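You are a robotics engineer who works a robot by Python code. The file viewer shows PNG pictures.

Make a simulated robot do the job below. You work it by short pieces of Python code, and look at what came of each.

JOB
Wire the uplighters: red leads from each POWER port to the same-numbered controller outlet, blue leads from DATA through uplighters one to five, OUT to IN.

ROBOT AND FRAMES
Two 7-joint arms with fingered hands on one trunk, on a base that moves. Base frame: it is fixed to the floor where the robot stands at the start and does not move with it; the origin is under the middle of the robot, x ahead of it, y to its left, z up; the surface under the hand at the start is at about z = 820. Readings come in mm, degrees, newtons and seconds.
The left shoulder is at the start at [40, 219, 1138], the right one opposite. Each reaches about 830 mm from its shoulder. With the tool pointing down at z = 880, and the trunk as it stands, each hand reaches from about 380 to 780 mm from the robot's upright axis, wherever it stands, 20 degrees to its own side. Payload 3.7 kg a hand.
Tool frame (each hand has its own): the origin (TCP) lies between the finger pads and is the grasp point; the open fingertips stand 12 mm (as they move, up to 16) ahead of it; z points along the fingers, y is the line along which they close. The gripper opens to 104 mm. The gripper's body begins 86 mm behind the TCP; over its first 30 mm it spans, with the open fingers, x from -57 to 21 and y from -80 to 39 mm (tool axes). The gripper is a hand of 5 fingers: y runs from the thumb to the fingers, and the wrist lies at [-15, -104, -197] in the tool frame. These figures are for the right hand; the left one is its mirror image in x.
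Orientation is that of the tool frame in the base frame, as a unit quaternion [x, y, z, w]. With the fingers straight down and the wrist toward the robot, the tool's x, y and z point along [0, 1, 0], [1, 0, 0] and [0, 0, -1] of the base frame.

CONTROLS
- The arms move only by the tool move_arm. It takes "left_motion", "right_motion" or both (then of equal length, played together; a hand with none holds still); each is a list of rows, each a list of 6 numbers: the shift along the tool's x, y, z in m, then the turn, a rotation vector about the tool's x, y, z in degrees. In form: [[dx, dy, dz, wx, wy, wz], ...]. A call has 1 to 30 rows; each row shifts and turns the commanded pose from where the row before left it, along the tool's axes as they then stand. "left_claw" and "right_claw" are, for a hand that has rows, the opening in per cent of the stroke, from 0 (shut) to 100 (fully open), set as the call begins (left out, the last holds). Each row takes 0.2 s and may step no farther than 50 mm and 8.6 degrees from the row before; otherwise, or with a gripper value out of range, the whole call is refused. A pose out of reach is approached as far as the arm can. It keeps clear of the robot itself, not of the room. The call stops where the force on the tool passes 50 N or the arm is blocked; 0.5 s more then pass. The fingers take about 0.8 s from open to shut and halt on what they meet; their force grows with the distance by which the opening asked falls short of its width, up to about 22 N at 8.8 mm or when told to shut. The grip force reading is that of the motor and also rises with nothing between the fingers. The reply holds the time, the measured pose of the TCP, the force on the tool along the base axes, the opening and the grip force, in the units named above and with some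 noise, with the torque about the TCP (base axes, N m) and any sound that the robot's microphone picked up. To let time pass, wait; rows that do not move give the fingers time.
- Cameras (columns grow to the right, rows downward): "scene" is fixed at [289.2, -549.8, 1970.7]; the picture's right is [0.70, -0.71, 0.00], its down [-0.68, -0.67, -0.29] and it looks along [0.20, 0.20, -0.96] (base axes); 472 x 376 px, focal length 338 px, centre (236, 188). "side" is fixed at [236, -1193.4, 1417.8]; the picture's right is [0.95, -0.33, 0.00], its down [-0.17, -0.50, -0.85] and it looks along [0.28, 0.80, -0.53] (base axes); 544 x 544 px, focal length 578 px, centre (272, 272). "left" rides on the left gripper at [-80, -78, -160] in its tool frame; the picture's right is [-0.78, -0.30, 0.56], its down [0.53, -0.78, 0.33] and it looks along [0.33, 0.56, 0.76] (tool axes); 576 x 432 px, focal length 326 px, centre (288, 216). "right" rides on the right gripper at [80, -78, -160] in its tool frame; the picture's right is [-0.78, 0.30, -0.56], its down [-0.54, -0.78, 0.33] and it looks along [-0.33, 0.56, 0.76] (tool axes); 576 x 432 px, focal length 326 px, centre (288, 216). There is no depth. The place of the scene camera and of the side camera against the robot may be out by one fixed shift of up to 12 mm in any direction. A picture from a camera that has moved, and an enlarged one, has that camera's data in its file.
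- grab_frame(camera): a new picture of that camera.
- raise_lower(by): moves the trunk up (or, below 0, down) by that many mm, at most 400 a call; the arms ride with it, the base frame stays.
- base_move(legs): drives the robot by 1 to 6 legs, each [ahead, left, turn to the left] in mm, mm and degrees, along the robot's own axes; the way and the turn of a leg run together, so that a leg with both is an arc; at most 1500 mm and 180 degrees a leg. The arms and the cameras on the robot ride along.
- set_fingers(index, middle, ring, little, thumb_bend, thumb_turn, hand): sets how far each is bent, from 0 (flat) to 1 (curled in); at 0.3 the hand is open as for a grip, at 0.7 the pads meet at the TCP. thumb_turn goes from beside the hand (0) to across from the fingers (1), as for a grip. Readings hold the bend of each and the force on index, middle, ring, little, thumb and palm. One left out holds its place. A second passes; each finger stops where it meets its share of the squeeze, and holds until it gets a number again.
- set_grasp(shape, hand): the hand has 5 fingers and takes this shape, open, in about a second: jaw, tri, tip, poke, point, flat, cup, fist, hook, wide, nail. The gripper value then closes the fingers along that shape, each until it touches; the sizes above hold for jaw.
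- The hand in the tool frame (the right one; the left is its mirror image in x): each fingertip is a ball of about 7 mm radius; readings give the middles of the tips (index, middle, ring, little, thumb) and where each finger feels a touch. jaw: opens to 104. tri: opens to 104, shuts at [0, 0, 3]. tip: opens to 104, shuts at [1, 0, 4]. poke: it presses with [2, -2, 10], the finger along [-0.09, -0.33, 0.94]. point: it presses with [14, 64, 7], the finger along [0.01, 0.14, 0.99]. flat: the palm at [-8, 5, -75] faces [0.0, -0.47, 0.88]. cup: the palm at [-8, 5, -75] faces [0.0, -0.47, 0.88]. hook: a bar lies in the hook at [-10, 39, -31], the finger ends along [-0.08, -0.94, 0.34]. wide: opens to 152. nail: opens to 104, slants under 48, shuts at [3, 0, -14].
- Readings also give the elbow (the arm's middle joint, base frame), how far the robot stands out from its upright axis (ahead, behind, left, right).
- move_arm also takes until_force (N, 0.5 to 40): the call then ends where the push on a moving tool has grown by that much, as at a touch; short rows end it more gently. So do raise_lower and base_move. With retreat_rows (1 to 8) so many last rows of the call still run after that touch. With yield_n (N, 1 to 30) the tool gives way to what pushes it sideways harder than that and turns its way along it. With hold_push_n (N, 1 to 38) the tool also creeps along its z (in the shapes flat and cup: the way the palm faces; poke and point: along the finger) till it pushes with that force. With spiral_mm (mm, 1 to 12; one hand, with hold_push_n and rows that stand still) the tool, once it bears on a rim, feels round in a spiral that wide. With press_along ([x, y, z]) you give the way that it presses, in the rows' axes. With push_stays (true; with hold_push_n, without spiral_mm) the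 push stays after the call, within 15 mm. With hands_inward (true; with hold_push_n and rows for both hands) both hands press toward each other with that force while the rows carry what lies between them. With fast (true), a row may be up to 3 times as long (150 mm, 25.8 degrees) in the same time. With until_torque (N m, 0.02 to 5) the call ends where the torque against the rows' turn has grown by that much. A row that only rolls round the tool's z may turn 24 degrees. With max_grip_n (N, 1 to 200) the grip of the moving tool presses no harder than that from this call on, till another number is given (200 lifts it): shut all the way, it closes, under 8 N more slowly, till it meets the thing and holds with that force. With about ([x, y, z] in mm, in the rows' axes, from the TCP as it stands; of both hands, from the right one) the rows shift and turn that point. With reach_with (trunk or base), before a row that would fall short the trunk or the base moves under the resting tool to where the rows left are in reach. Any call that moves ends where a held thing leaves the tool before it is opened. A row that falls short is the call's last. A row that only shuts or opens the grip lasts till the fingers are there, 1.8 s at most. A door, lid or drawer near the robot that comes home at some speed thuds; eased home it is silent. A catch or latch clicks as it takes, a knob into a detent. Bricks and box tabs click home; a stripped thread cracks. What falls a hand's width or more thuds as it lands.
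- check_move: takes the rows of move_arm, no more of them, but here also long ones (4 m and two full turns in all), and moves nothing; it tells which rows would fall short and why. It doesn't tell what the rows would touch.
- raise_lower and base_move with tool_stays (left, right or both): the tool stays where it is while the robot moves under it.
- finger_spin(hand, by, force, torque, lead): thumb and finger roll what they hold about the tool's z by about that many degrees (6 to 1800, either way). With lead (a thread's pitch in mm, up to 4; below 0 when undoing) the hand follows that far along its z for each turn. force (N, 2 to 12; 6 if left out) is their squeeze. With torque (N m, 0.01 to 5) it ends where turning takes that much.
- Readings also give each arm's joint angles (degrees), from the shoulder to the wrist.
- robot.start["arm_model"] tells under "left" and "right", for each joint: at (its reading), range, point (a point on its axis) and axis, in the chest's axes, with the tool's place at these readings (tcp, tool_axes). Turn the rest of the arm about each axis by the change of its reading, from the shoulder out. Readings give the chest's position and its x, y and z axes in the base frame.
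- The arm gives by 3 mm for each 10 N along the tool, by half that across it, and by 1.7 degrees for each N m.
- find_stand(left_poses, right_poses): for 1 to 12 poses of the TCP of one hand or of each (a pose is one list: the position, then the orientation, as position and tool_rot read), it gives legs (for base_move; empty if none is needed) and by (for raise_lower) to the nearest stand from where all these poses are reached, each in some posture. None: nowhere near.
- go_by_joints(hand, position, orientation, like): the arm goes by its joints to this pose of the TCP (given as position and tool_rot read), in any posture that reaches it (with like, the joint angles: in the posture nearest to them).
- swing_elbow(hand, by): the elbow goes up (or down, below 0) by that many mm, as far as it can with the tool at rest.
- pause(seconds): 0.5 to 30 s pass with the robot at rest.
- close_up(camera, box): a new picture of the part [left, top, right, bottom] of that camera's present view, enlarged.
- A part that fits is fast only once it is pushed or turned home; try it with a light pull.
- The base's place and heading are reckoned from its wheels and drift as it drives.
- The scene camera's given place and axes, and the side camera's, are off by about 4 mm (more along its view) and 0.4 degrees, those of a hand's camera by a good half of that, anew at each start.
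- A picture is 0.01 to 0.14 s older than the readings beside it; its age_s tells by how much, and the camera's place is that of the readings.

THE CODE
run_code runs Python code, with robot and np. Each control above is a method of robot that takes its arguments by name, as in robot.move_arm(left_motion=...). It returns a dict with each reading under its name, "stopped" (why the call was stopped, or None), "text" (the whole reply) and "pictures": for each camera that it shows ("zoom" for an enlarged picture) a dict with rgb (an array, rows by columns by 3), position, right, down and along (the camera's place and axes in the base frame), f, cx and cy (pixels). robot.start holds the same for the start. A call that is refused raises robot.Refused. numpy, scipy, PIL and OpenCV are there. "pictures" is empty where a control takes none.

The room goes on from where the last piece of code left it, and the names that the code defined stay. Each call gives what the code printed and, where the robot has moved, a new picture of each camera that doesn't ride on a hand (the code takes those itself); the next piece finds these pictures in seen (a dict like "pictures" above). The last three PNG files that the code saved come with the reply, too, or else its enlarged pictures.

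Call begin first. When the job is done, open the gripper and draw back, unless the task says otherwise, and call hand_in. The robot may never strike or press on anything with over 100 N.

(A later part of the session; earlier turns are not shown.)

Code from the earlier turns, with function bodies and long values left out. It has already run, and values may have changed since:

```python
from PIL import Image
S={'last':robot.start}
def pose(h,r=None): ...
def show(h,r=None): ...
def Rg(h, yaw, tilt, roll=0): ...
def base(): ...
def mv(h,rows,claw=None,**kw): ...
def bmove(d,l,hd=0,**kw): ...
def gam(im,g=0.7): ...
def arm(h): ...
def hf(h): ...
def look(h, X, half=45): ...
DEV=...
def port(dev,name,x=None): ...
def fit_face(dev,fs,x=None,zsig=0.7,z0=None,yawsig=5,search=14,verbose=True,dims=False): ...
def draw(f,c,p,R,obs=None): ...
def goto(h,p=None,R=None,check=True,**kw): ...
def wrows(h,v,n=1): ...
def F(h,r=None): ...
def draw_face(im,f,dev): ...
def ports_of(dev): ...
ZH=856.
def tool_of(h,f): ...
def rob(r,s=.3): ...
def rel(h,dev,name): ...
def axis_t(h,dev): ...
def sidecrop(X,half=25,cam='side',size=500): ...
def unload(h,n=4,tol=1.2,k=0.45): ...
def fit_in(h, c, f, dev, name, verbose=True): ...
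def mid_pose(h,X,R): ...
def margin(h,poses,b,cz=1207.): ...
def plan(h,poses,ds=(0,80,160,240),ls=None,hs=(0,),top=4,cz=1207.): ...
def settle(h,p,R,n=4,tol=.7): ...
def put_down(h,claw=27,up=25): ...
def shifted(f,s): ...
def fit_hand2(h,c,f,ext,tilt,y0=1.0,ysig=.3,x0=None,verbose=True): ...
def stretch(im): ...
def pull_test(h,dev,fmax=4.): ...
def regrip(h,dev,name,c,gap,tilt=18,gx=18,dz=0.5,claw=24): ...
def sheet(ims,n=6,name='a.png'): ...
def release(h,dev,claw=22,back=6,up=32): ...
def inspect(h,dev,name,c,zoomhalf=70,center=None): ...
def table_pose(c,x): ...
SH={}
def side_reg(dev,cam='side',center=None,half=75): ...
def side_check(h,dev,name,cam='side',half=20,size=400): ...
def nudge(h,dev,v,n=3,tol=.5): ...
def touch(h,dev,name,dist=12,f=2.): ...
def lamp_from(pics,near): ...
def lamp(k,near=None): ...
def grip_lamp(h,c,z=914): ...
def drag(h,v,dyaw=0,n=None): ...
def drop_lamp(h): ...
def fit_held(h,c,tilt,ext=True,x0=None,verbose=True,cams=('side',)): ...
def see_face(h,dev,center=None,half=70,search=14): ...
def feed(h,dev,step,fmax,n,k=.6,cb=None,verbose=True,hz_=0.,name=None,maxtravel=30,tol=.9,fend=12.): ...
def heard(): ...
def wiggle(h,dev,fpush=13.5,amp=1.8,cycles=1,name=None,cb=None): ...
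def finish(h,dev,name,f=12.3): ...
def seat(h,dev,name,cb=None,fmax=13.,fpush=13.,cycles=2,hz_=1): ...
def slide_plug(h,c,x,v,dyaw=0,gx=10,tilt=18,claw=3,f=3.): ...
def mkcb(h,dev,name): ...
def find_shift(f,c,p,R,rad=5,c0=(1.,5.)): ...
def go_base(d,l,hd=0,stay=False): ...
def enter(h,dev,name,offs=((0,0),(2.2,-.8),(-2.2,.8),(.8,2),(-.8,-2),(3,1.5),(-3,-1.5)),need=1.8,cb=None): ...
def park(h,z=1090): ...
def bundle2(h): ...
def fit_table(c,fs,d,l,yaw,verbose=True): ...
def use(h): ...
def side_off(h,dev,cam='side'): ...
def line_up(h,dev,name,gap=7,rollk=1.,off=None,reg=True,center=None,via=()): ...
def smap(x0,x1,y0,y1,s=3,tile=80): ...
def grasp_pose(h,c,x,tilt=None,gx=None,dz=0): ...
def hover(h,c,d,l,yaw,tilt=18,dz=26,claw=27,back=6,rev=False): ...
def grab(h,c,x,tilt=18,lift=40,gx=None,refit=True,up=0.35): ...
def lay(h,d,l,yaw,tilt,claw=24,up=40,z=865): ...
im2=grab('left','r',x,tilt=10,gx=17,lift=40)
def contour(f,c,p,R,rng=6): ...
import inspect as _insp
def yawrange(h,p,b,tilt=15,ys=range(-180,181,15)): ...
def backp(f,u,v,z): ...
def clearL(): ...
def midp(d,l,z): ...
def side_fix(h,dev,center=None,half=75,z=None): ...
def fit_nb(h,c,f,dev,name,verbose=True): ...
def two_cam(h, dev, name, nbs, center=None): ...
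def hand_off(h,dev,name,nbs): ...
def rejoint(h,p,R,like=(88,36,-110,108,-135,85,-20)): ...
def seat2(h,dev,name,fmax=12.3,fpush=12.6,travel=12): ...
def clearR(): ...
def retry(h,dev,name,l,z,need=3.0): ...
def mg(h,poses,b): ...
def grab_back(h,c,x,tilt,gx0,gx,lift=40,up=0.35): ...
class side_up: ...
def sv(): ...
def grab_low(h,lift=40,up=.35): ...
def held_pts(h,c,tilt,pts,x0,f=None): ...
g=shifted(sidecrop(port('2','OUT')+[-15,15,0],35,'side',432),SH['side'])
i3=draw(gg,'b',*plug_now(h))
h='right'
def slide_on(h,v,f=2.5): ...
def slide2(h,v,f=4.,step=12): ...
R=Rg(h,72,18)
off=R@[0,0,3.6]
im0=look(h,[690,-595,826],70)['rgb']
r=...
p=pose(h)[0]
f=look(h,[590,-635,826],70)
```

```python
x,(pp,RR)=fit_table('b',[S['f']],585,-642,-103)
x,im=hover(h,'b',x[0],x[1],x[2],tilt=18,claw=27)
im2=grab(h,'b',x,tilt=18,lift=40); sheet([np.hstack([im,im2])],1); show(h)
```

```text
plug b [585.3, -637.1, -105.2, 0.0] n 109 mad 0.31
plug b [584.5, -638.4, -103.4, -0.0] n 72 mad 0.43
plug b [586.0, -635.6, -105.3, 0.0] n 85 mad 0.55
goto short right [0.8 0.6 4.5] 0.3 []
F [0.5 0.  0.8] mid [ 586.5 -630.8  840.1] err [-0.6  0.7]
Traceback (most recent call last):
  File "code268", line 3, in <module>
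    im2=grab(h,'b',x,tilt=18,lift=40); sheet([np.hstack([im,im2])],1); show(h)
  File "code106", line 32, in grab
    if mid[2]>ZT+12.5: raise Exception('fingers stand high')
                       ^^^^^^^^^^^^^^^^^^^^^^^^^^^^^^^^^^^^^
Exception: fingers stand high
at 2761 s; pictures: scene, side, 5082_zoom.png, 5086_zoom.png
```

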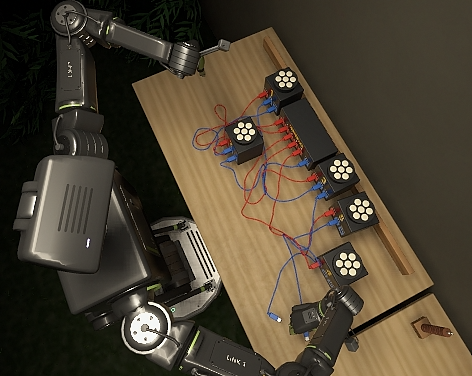

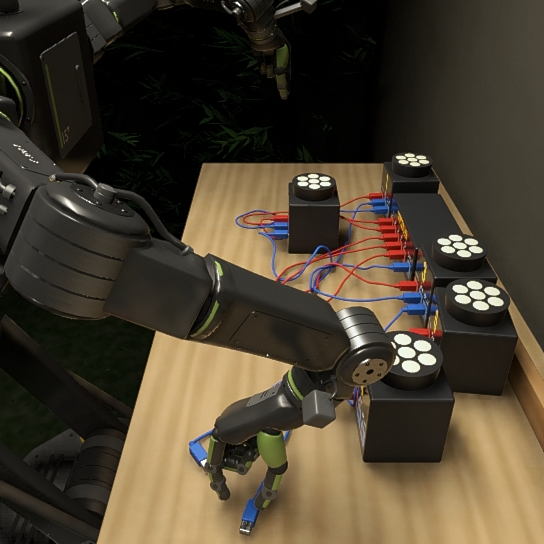

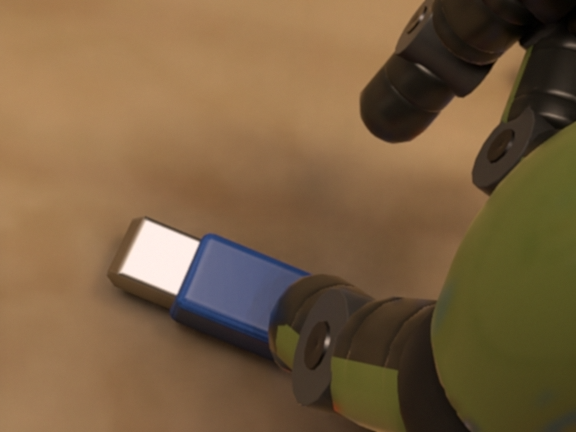

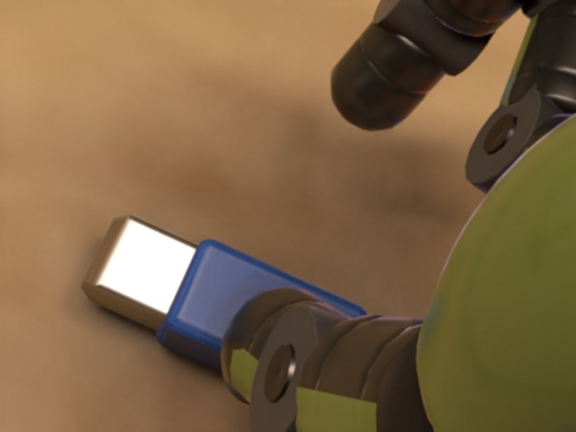

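```python
mv(h,wrows(h,[0,0,14],3)); p=pose(h)[0]; goto(h,p+[8,4,0])
f=look(h,[590,-640,826],50); S['f']=f
best=[]
for dd,dl in [(0,0),(5,0),(9,0),(5,-6),(9,-6),(9,-10)]:
    x,(pp,RR)=fit_table('b',[f],585+dd,-637+dl,-104); best.append((x,pp,RR))
sheet([draw(f,'b',*best[i][1:]) for i in (0,2,4,5)],2)
```

```text
plug b [584.1, -638.1, -127.3, -0.0] n 141 mad 0.39
plug b [595.9, -648.5, -92.5, -0.0] n 202 mad 0.29
plug b [595.9, -648.5, -92.5, -0.0] n 202 mad 0.29
plug b [595.9, -648.7, -94.0, -0.0] n 190 mad 0.27
plug b [595.9, -648.7, -94.0, -0.0] n 190 mad 0.27
plug b [597.6, -643.6, -106.7, -0.0] n 205 mad 0.15
at 2762 s; pictures: scene, side, a.png
```

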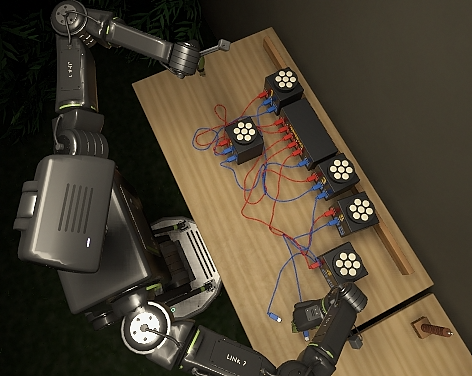

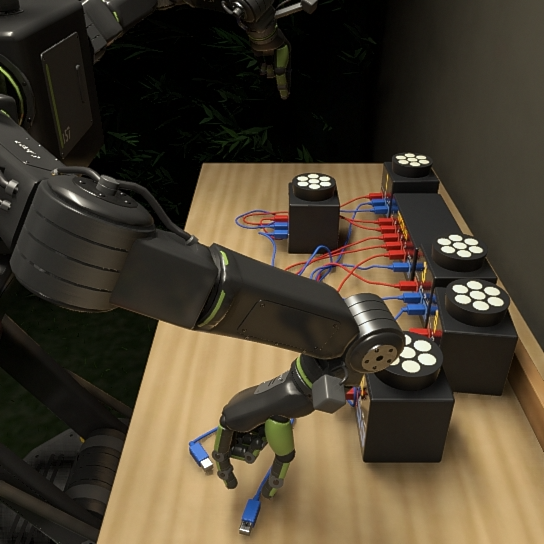

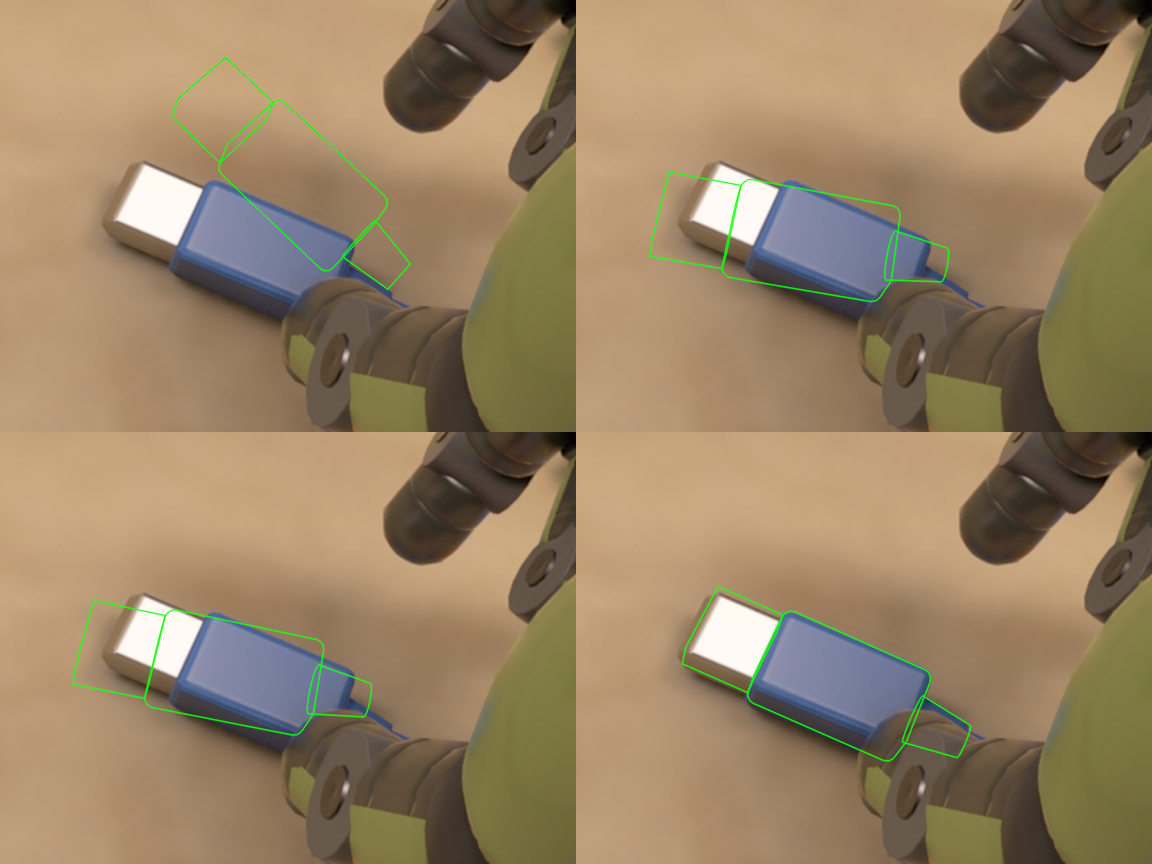

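```python
x=best[5][0]
im2=grab(h,'b',x,tilt=18,lift=40); sheet([im2],1); show(h)
```

```text
plug b [598.5, -641.8, -106.9, 0.0] n 142 mad 0.17
F [-0.4 -0.3  1. ] mid [ 598.2 -638.3  829.5] err [-1.5 -0.6]
width 11.2 11.2 grip 9.8 9.9 
right t 2772.5 p [ 599.1 -637.6  873.2] F [-0.3  1.1 -0.9] w 11.2 g 9.9 ff [9.1, 0.0, 0.0, 0.0, 9.1, 0.0] stop None
at 2773 s; pictures: scene, side, a.png
```

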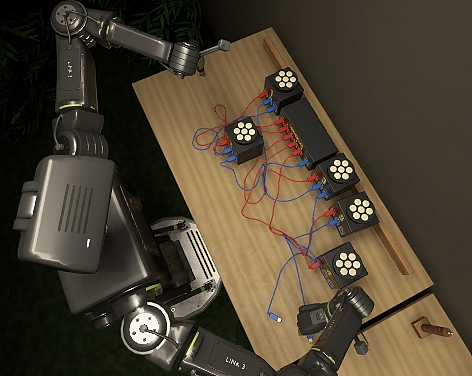

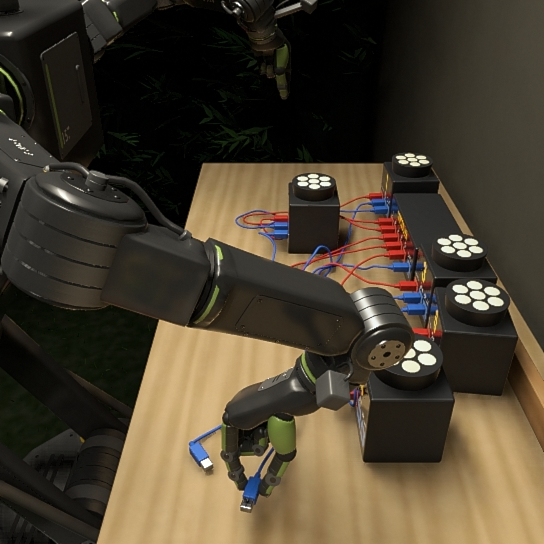

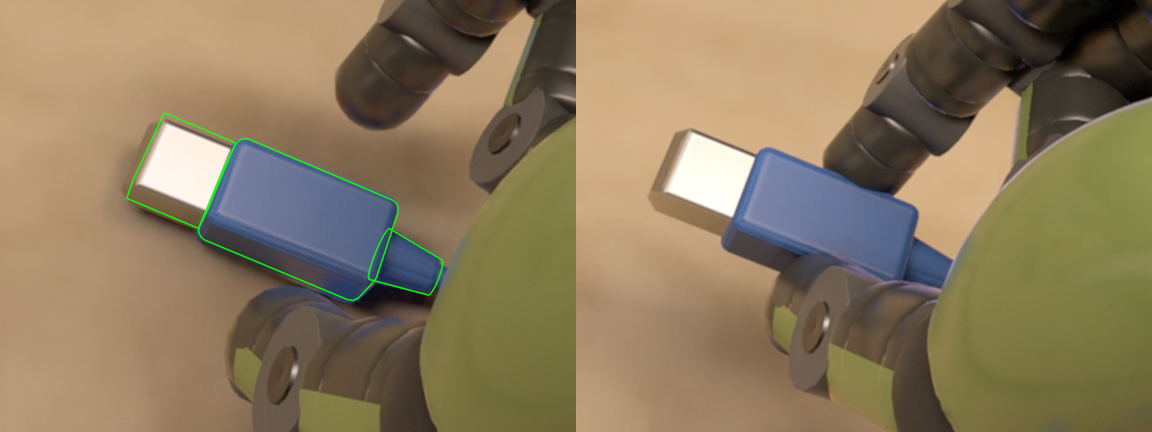

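```python
mv(h,wrows(h,[0,0,-32],4)); r=mv(h,wrows(h,[0,0,-14],14),until_force=2.5); mv(h,[[0]*6]*4,claw=20); print(pose(h)[0]+pose(h)[1]@[0,0,3.6],F(h))
mv(h,wrows(h,[0,0,3],2)); grab_low(h,lift=35,up=.2); sheet([look(h,pose(h)[0],45)['rgb']],1)
```

```text
[ 597.6 -638.7  828.9] [ 0.1 -0.1  0.6]
[ 597.5 -639.1  828.6] [0.3 0.5 1.4]
right t 2786.0 p [ 599.4 -639.5  867.4] F [-0.3 -0.2  0. ] w 9.3 g 22.5 ff [20.7, 0.1, 0.0, 0.1, 20.6, 0.0] stop None
at 2786 s; pictures: scene, side, a.png
```

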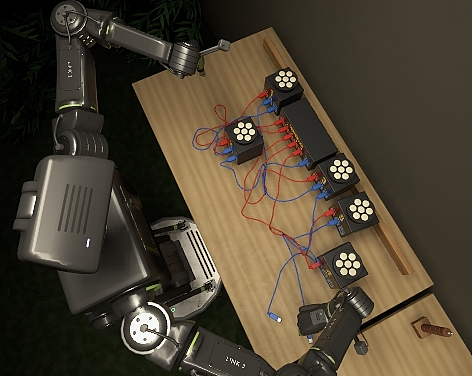

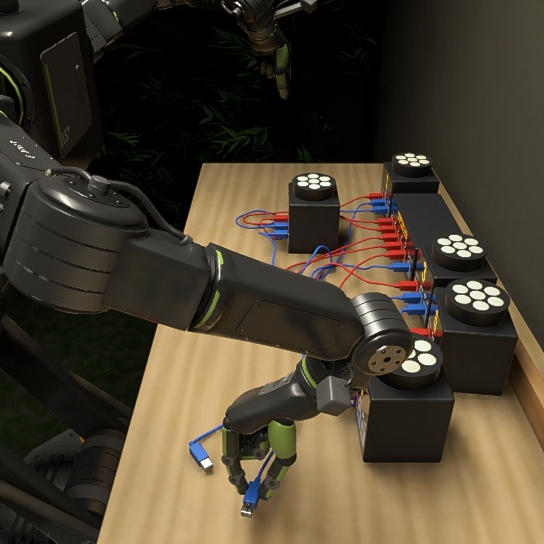

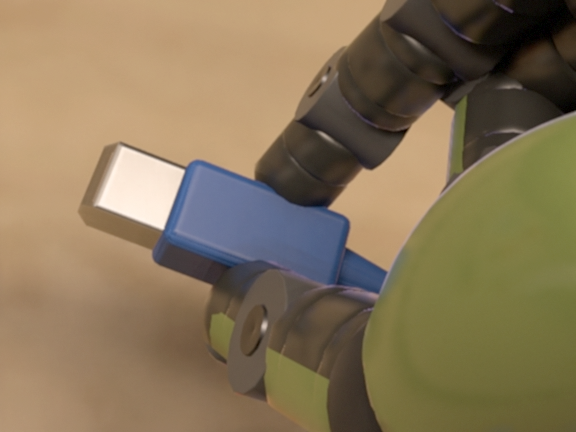

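```python
for p,y in [((600,-600,872),-70),((610,-560,872),-35),((630,-525,868),0)]:
    goto(h,p,Rg(h,y,18),step=10,astep=5)
show(h); im=fit_held(h,'b',18); sheet([im],1)
```

```text
goto short right [-1.1  3.2  1.3] 0.4 []
right t 2791.9 p [ 628.2 -526.5  866.6] F [-0.3 -0.   0.4] w 8.5 g 22.7 ff [20.3, 0.0, 0.0, 0.0, 20.4, 0.0] stop None
held [17.7, 3.9, -1.5, 0.9, 2.3, -0.9, -5.3, 4.2] n 206 mad 0.21
at 2792 s; pictures: scene, side, a.png
```

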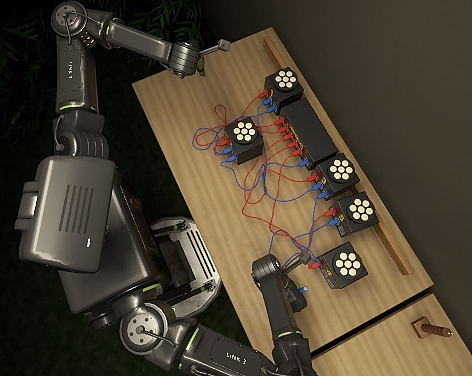

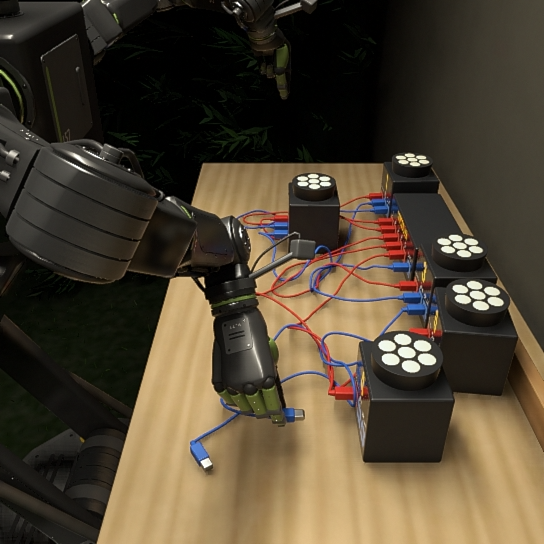

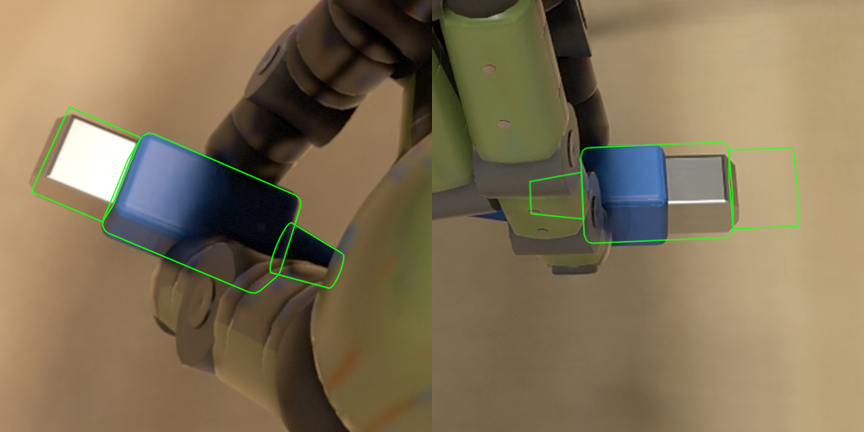

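```python
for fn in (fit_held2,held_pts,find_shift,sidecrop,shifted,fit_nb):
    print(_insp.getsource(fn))
print(DEV['4'],SH)
g=look(h,DEV['4'][:3],75); x4=fit_face('4',[g],zsig=1,z0=ZH,search=14); old=DEV['4'].copy(); DEV['4']=x4
im=draw_face(g['rgb'].copy(),g,'4'); i3=side_reg('4'); sheet([im,i3[56:488]],2)
```

```text
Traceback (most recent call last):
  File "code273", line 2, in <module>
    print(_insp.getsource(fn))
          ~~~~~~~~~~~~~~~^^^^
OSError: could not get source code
at 2792 s; pictures: none, as the robot has not moved
```

```python
print(DEV['4'],SH)
g=look(h,DEV['4'][:3],75); x4=fit_face('4',[g],zsig=1,z0=ZH,search=14); old=DEV['4'].copy(); DEV['4']=x4
im=draw_face(g['rgb'].copy(),g,'4'); i3=side_reg('4'); sheet([im[:,16:560],i3[56:488]],2)
```

```text
[ 728.2 -508.8  856.     0.6] {'side': array([3.1, 2.7])}
face 4 [733.06, -512.13, 856.5, 0.34] n 74 mad 0.06
reg side 4 [6.4 3.6] n 60 mad 0.44
at 2792 s; pictures: a.png
```

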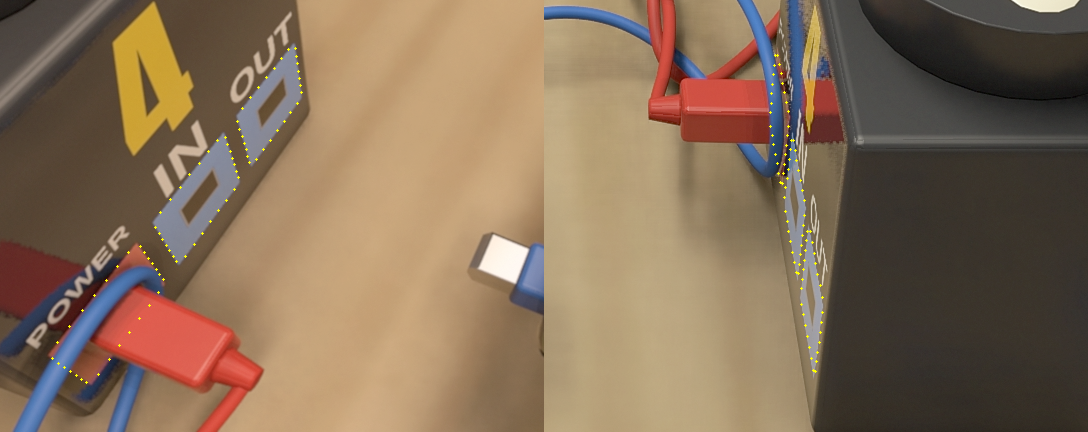

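```python
find_shift.__defaults__=(4,(6.4,3.6))
im=fit_held(h,'b',18,x0=[17.7,3.9,-1.5,0.9,1,0]); sheet([im],1)
```

```text
held [17.6, 3.9, -1.5, 0.7, 1.5, 1.6, 6.6, 3.4] n 222 mad 0.19
at 2792 s; pictures: a.png
```

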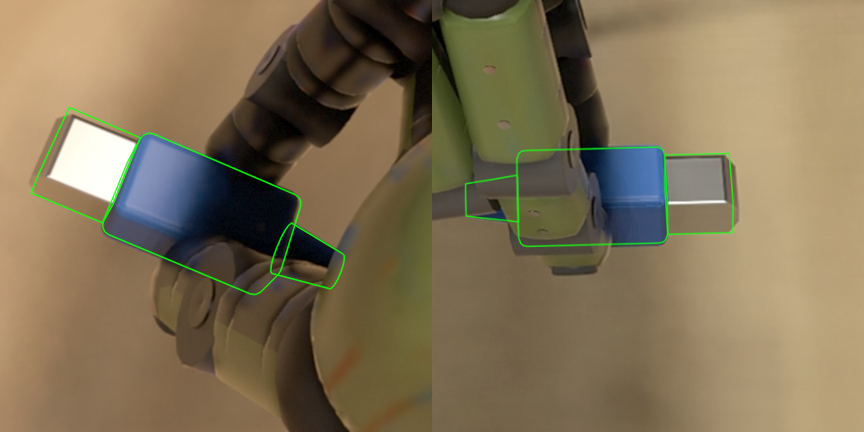

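```python
im=line_up(h,'4','IN',gap=7,off=(1.0,0.3),reg=False,via=[[-30,0,0]])
eh,t,im2=hand_off(h,'4','IN',[('POWER','r')]) if 'POWER' in ports_of('4') else (print(ports_of('4')),0,look(h,port('4','IN'),70)['rgb'])
sheet([np.hstack([im,im2])],1)
```

```text
settle [ 0.8  0.4 -0.5] rel [-6.2  1.4 -0.1] F [-0.5 -0.5  0.3]
{'P': (np.float64(33.80212568021753), 'r'), 'IN': (0, 'b'), 'OUT': (np.float64(-33.80212568021753), 'b')}
at 2799 s; pictures: scene, side, a.png
```

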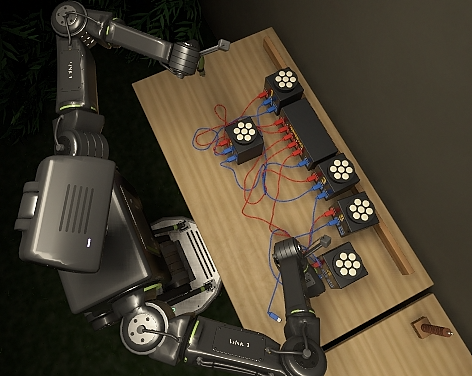

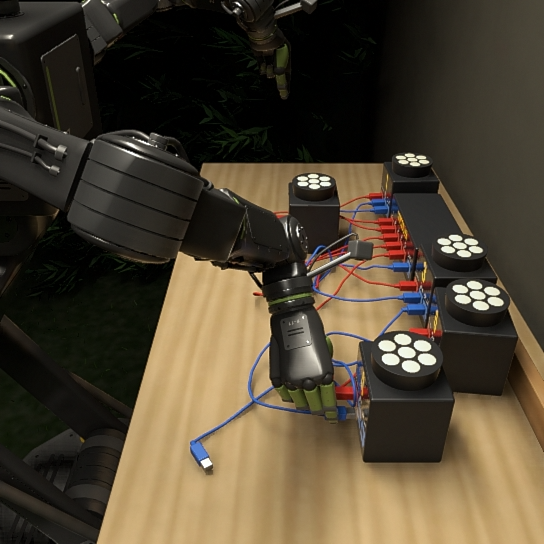

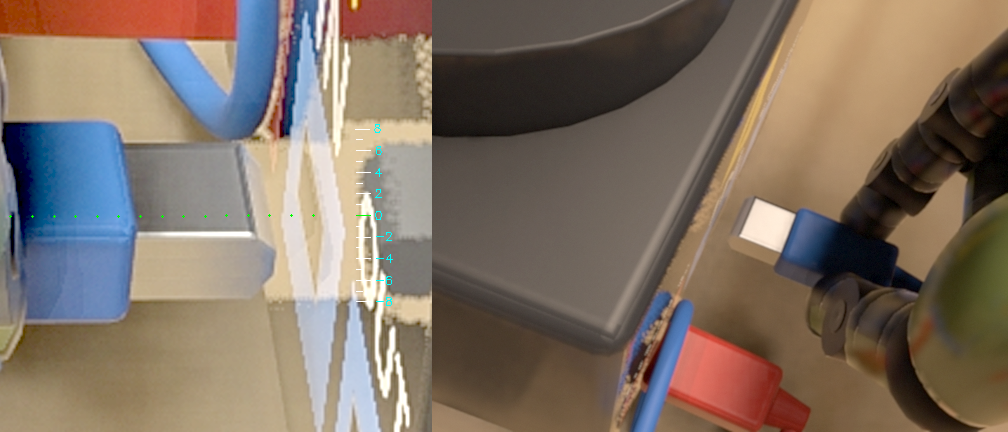

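```python
eh,t,im2=hand_off(h,'4','IN',[('P','r')])
S['snap']=False
ok=enter(h,'4','IN',offs=((0,0),),need=3.0); print(ok,rel(h,'4','IN'),F(h))
sheet([np.hstack([side_check(h,'4','IN',size=432),im2])],1)
```

```text
nb 4 P gap,l,yaw [-0.0, 1.8, -1.2] n 104 mad 0.18
hand cam asks dl+-0.45 dz = 3.6 rel [-5.  -0.9  2. ]
try (0, 0) end [ 5.5  1.7  1.2 -4.4  0.1 -0.3] max 5.5
True [5.5 1.7 1.2] [-4.4  0.1 -0.3]
at 2808 s; pictures: scene, side, a.png
```

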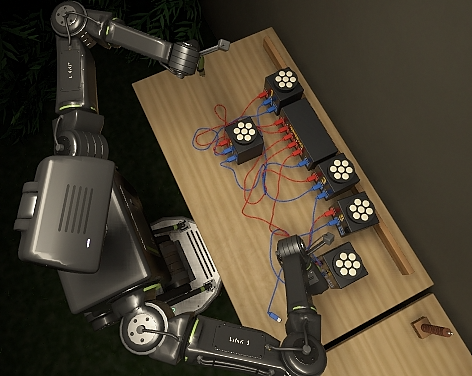

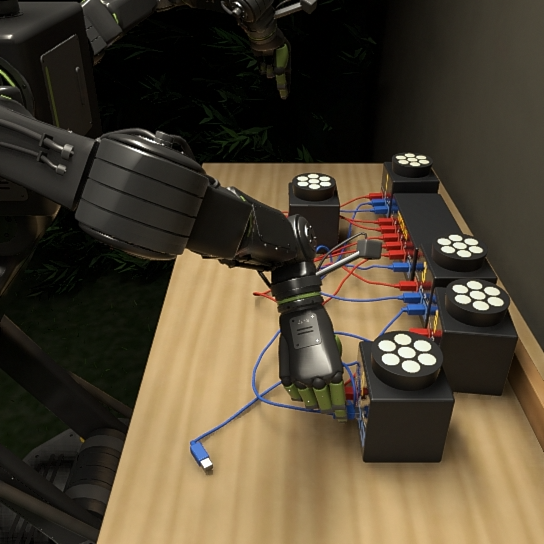

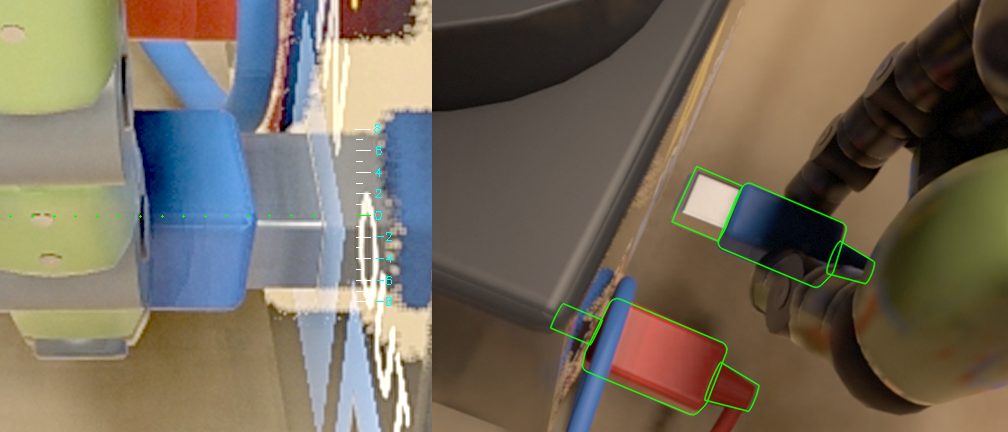

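```python
ok=seat2(h,'4','IN'); print(ok,rel(h,'4','IN'),F(h)); sheet([side_check(h,'4','IN',size=432)],1); print(lamp('4',(778,-507)))
```

```text
feed 10 snap True
[[  5.8   1.5  -0.3  -4.2   0.2   0.3]
 [  6.7   2.1  -0.5  -7.2   0.3   0.8]
 [  7.6   2.3   0.4  -9.3   0.4   0.1]
 [ 11.8   3.   -1.1  -7.9   0.5   0.4]
 [ 11.3   2.8   0.2 -10.    0.6   0.4]]
[ 11.6   2.9   0.4 -11.8  -0.1  -0.2]
True [11.6  2.9  0.4] [-11.8  -0.1  -0.2]
[ 778.3 -507.3    0.1]
at 2817 s; pictures: scene, side, a.png
```

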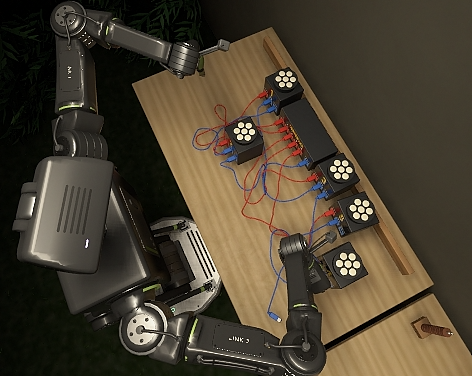

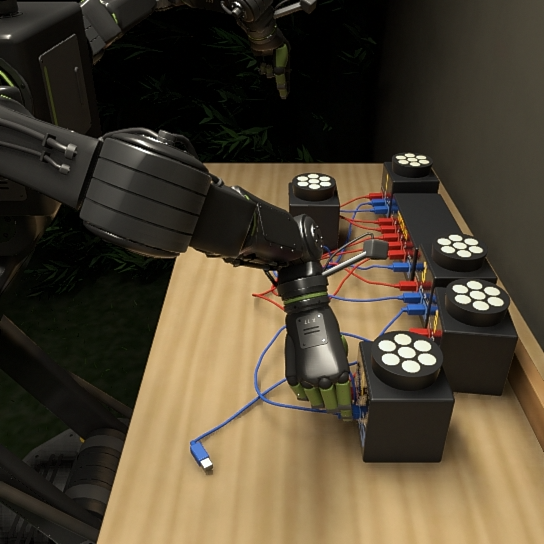

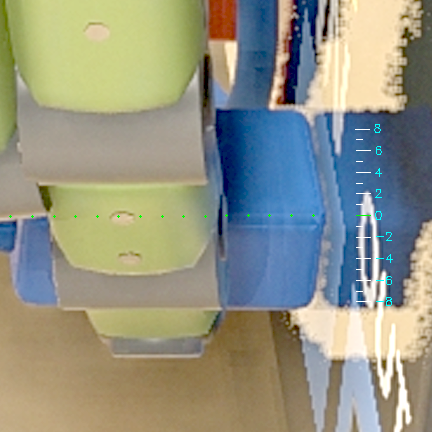

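```python
release(h,'4',claw=17,back=10); p=pose(h)[0]; goto(h,[p[0]-30,p[1]-10,930]); 
Image.fromarray(gam(np.array(smap(480,700,-640,-420,2.5)))).save('b.png')
goto(h,[560,-560,940],Rg(h,-40,18),claw=27)
f=look(h,[528,-565,826],60); S['f']=f; sheet([f['rgb']],1)
```

```text
at 2826 s; pictures: scene, side, b.png, a.png
```

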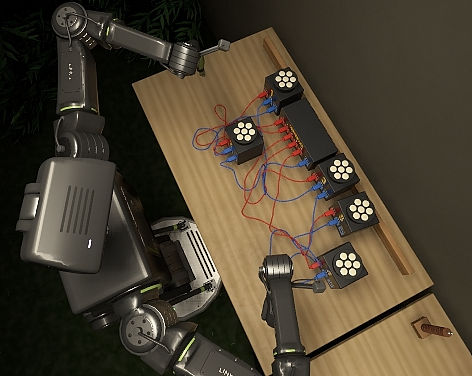

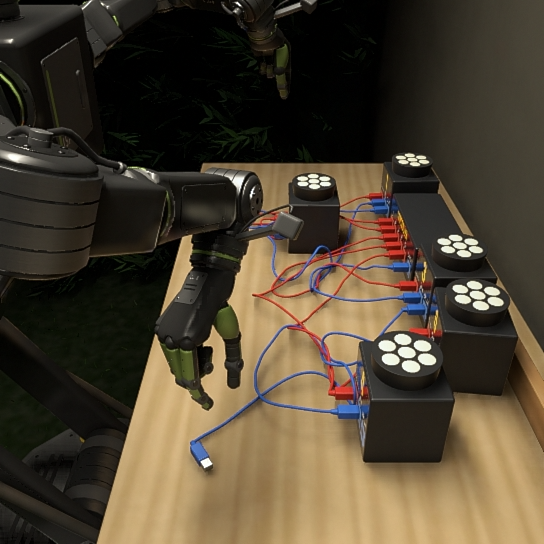

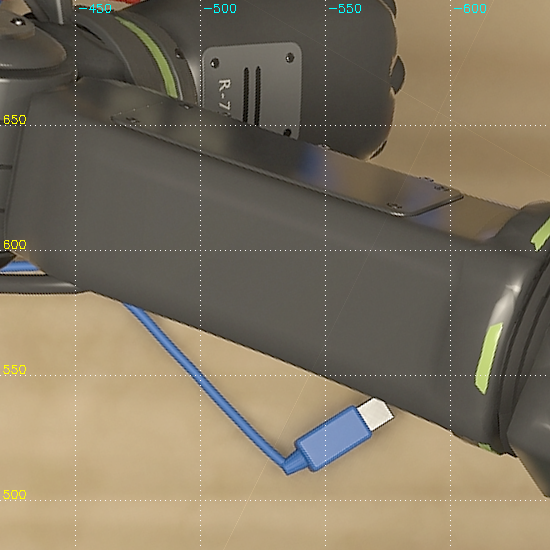

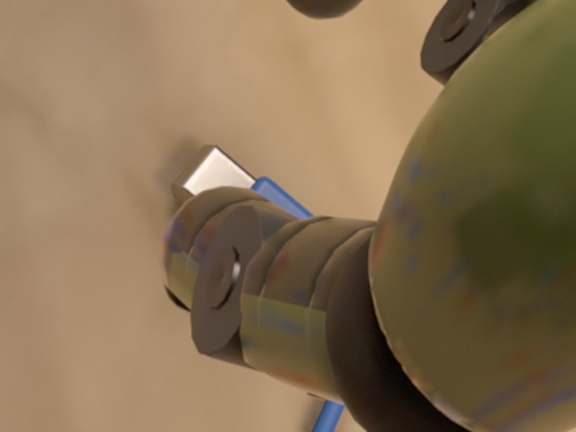

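```python
x,im=hover(h,'b',528,-557,-59,tilt=18,claw=27); sheet([im],1); arm(h)
```

```text
goto short right [-0.  -2.5 -2.3] 0.1 []
plug b [529.5, -558.0, -58.6, -0.0] n 238 mad 0.11
right q [  86.9   52.7 -122.2  116.7  -98.5   99.6   42.9] elbow [ 466.2 -658.3 1186.7] chest [ 222.5 -200.5 1212.3]
at 2831 s; pictures: scene, side, a.png
```

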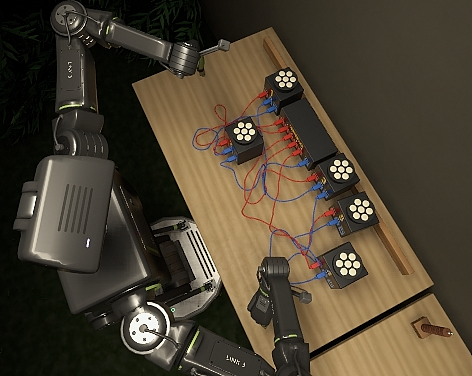

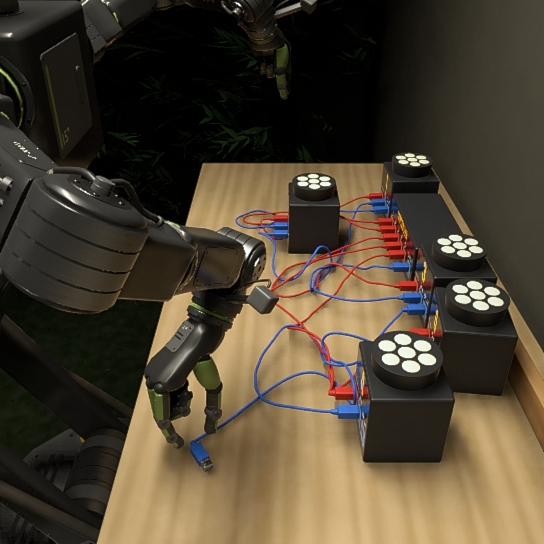

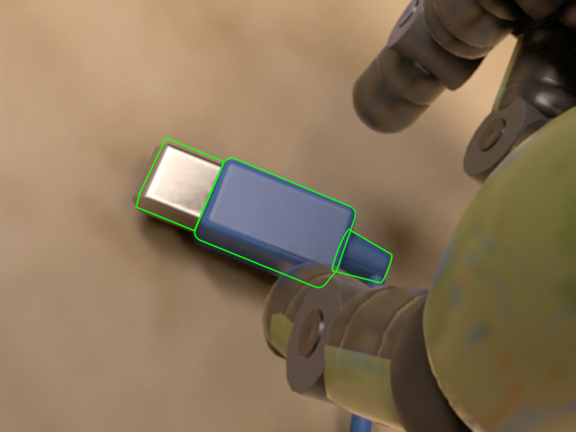

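```python
im2=grab(h,'b',x,tilt=18,lift=32); sheet([im2],1); show(h)
```

```text
plug b [529.3, -558.7, -58.5, -0.0] n 129 mad 0.05
F [-0.2 -0.1  0.3] mid [ 526.5 -555.8  830.6] err [-0.6 -0.7]
width 8.7 8.7 grip 10.2 9.9 
right t 2840.8 p [ 525.4 -553.3  865. ] F [ 0.3  0.1 -0.9] w 8.7 g 9.9 ff [9.1, 0.1, 0.0, 0.1, 9.4, 0.0] stop None
at 2841 s; pictures: scene, side, a.png
```

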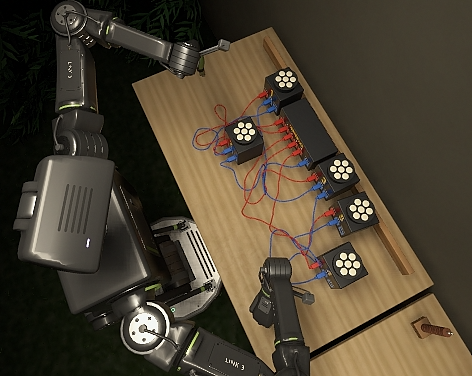

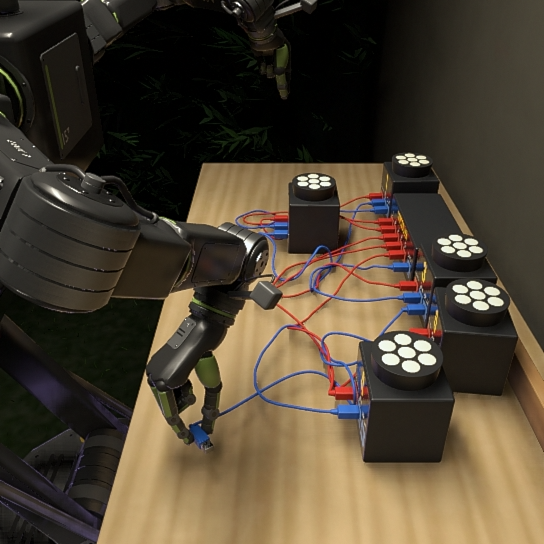

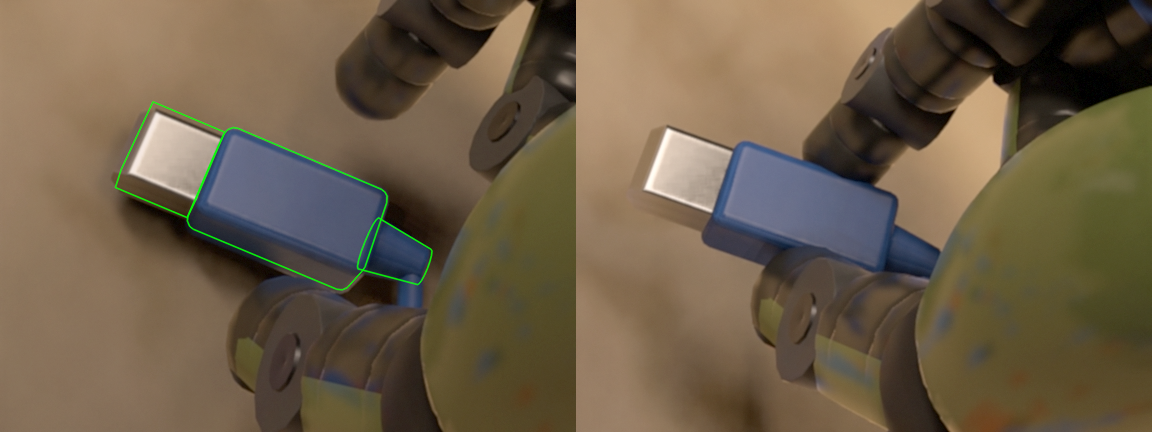

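```python
mv(h,wrows(h,[0,0,-24],4)); r=mv(h,wrows(h,[0,0,-14],14),until_force=2.5); mv(h,[[0]*6]*4,claw=20); print(pose(h)[0]+pose(h)[1]@[0,0,3.6],F(h))
mv(h,wrows(h,[0,0,3],2)); grab_low(h,lift=35,up=.2); sheet([look(h,pose(h)[0],45)['rgb']],1)
```

```text
[ 527.5 -556.   828.5] [0.1 0.2 0.5]
[ 526.4 -555.   829.5] [-0.   0.2  0.2]
right t 2854.2 p [ 526.9 -554.2  867.5] F [-0.1 -0.1 -0.3] w 12.7 g 21.9 ff [19.5, 0.0, 0.1, 0.0, 19.6, 0.0] stop None
at 2854 s; pictures: scene, side, a.png
```

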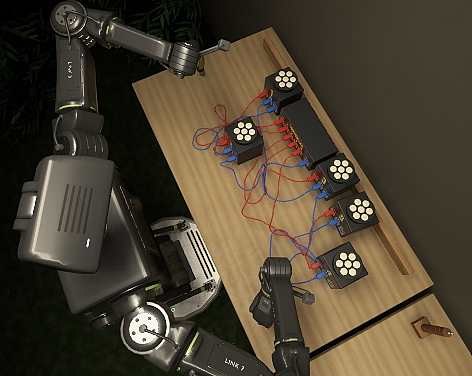

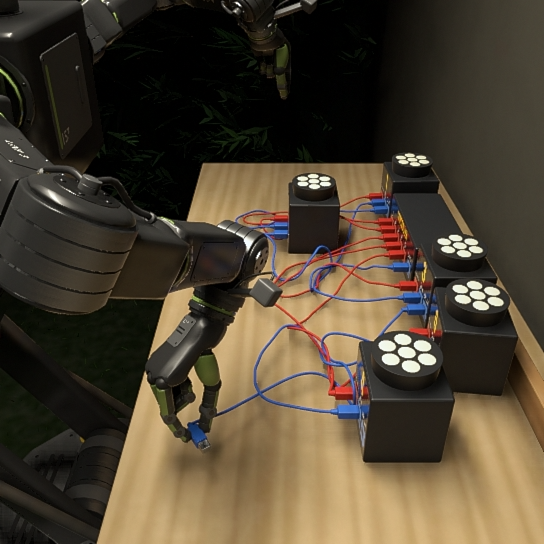

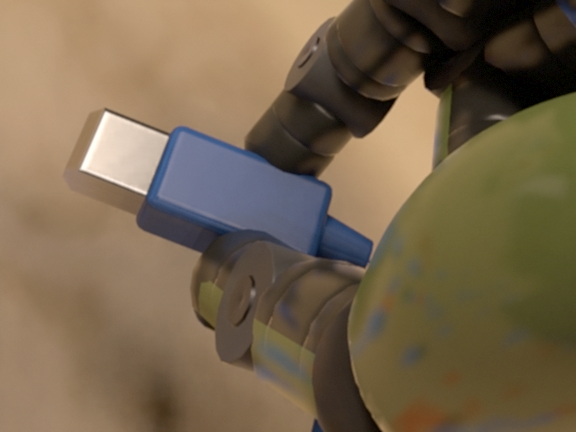

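```python
for p,y in [((570,-565,868),-25),((635,-552,866),0)]:
    goto(h,p,Rg(h,y,18),step=10,astep=5)
show(h); im=fit_held(h,'b',18,x0=[18,2.5,-1.5,0,0,0])
g=look(h,DEV['4'][:3],75); x4=fit_face('4',[g],zsig=1,z0=ZH,search=0); i3=side_reg('4')
sheet([im],1); Image.fromarray(gam(np.hstack([hf(h)['rgb'],look('side',[660,-500,840],110)['rgb'][56:488]]))).save('b.png')
```

```text
right t 2857.8 p [ 636.4 -551.8  866.6] F [-0.  -0.2  0.5] w 13.1 g 22.1 ff [20.2, 0.0, 0.1, 0.1, 20.1, 0.0] stop None
held [19.3, 1.2, -1.5, -6.9, -1.0, 1.3, 5.9, 5.1] n 216 mad 0.19
face 4 [731.91, -512.94, 856.51, 0.57] n 68 mad 0.06
reg side 4 [6.3 3.5] n 43 mad 0.57
at 2858 s; pictures: scene, side, a.png, b.png
```

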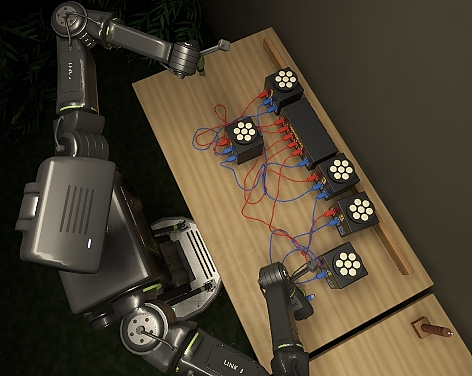

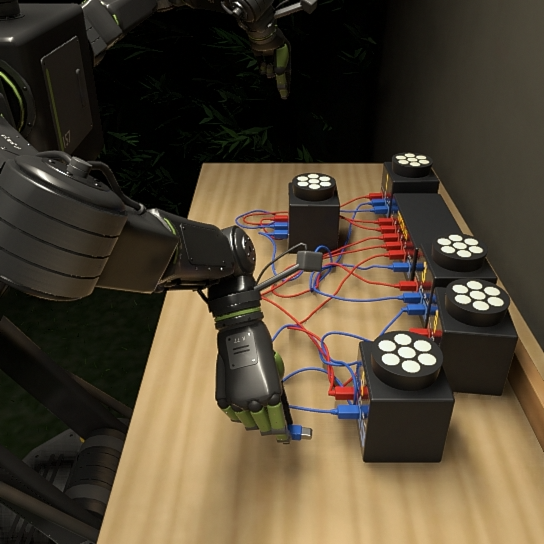

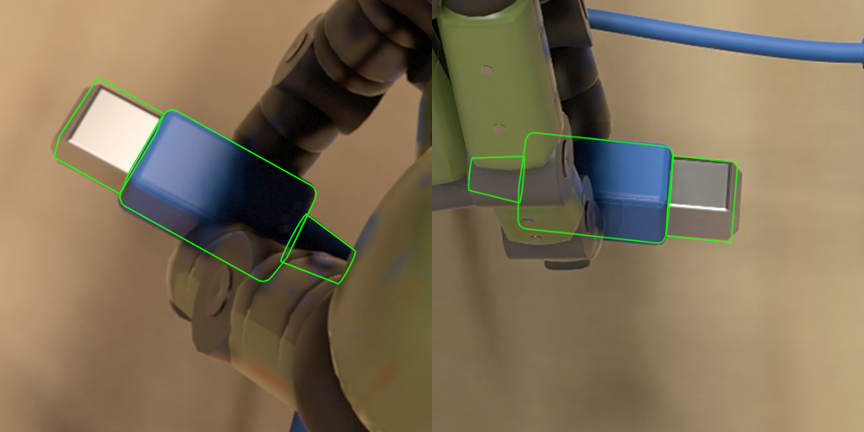

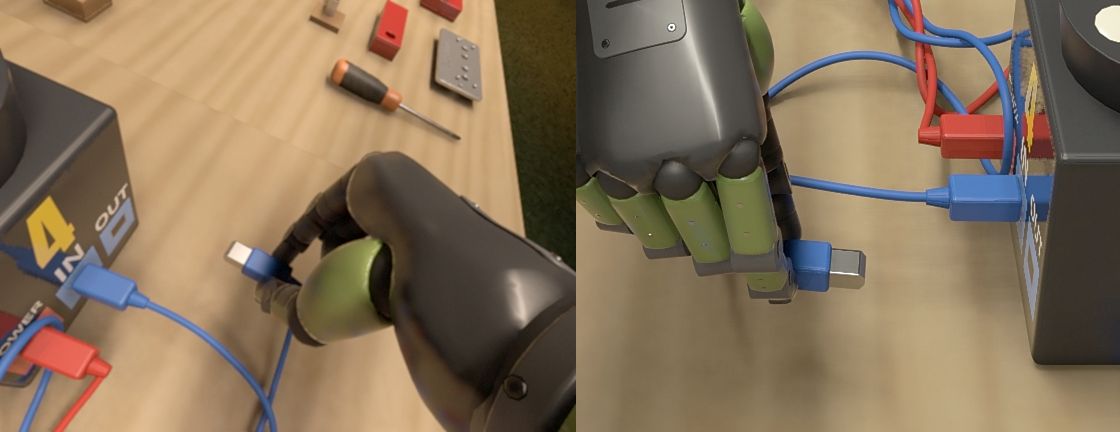

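```python
o=side_off(h,'4')+np.array([1.5,-0.6])
im=line_up(h,'4','OUT',gap=7,off=o,reg=False,via=[[-25,0,0]])
eh,t,im2=hand_off(h,'4','OUT',[('IN','b')])
sheet([np.hstack([im,im2])],1)
```

```text
side asks [-0.7 -1.5]
settle [-0.2 -0.3 -0.5] rel [-7.2  0.6 -2.6] F [ 0.1 -0.4  0.3]
nb 4 IN gap,l,yaw [0.5, 0.8, -0.7] n 84 mad 0.13
hand cam asks dl+-0.48 dz = 1.8 rel [-6.5 -1.5 -1. ]
at 2862 s; pictures: scene, side, a.png
```

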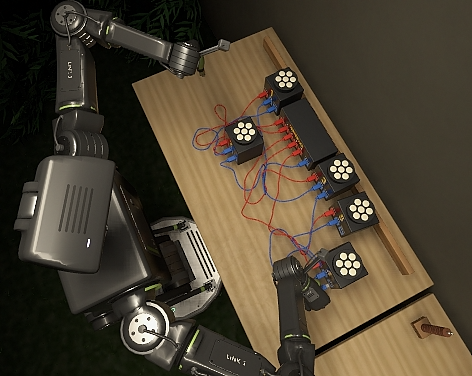

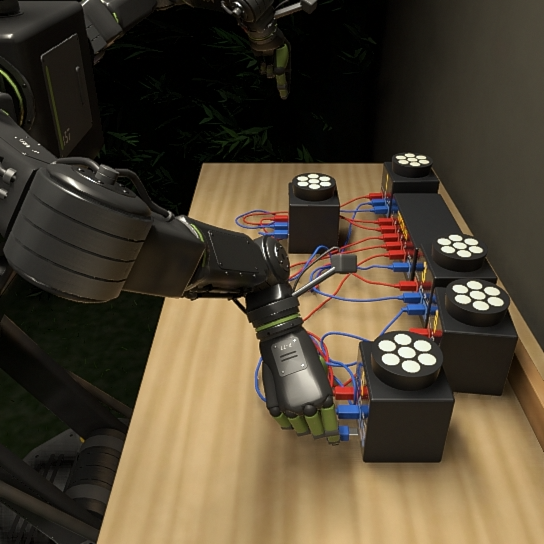

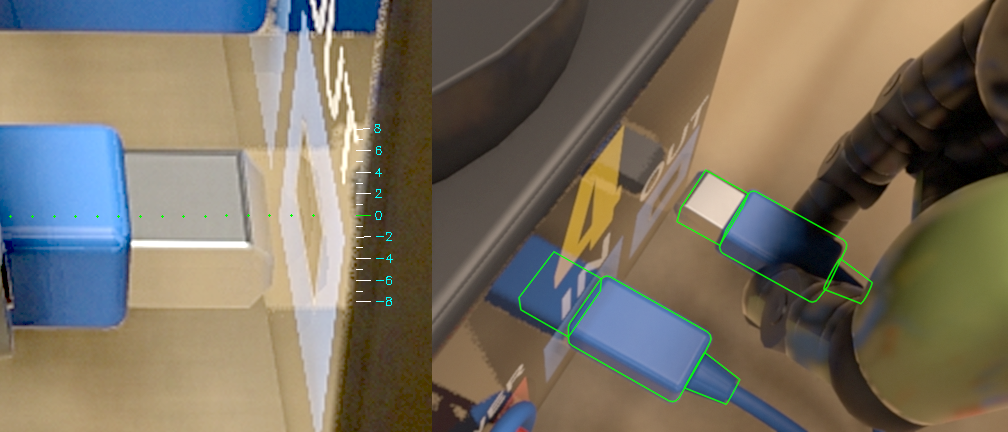

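```python
S['snap']=False
ok=retry(h,'4','OUT',1.9,-2.0,need=3.0); print(ok,rel(h,'4','OUT'),F(h))
sheet([side_check(h,'4','OUT',size=432)],1)
```

```text
start [-7.7  1.1 -0.6]
try (0, 0) end [ 3.7 -2.6 -1.7 -4.  -0.7  0.1] max 3.7
True [ 3.7 -2.6 -1.7] [-4.  -0.7  0.1]
at 2876 s; pictures: scene, side, a.png
```

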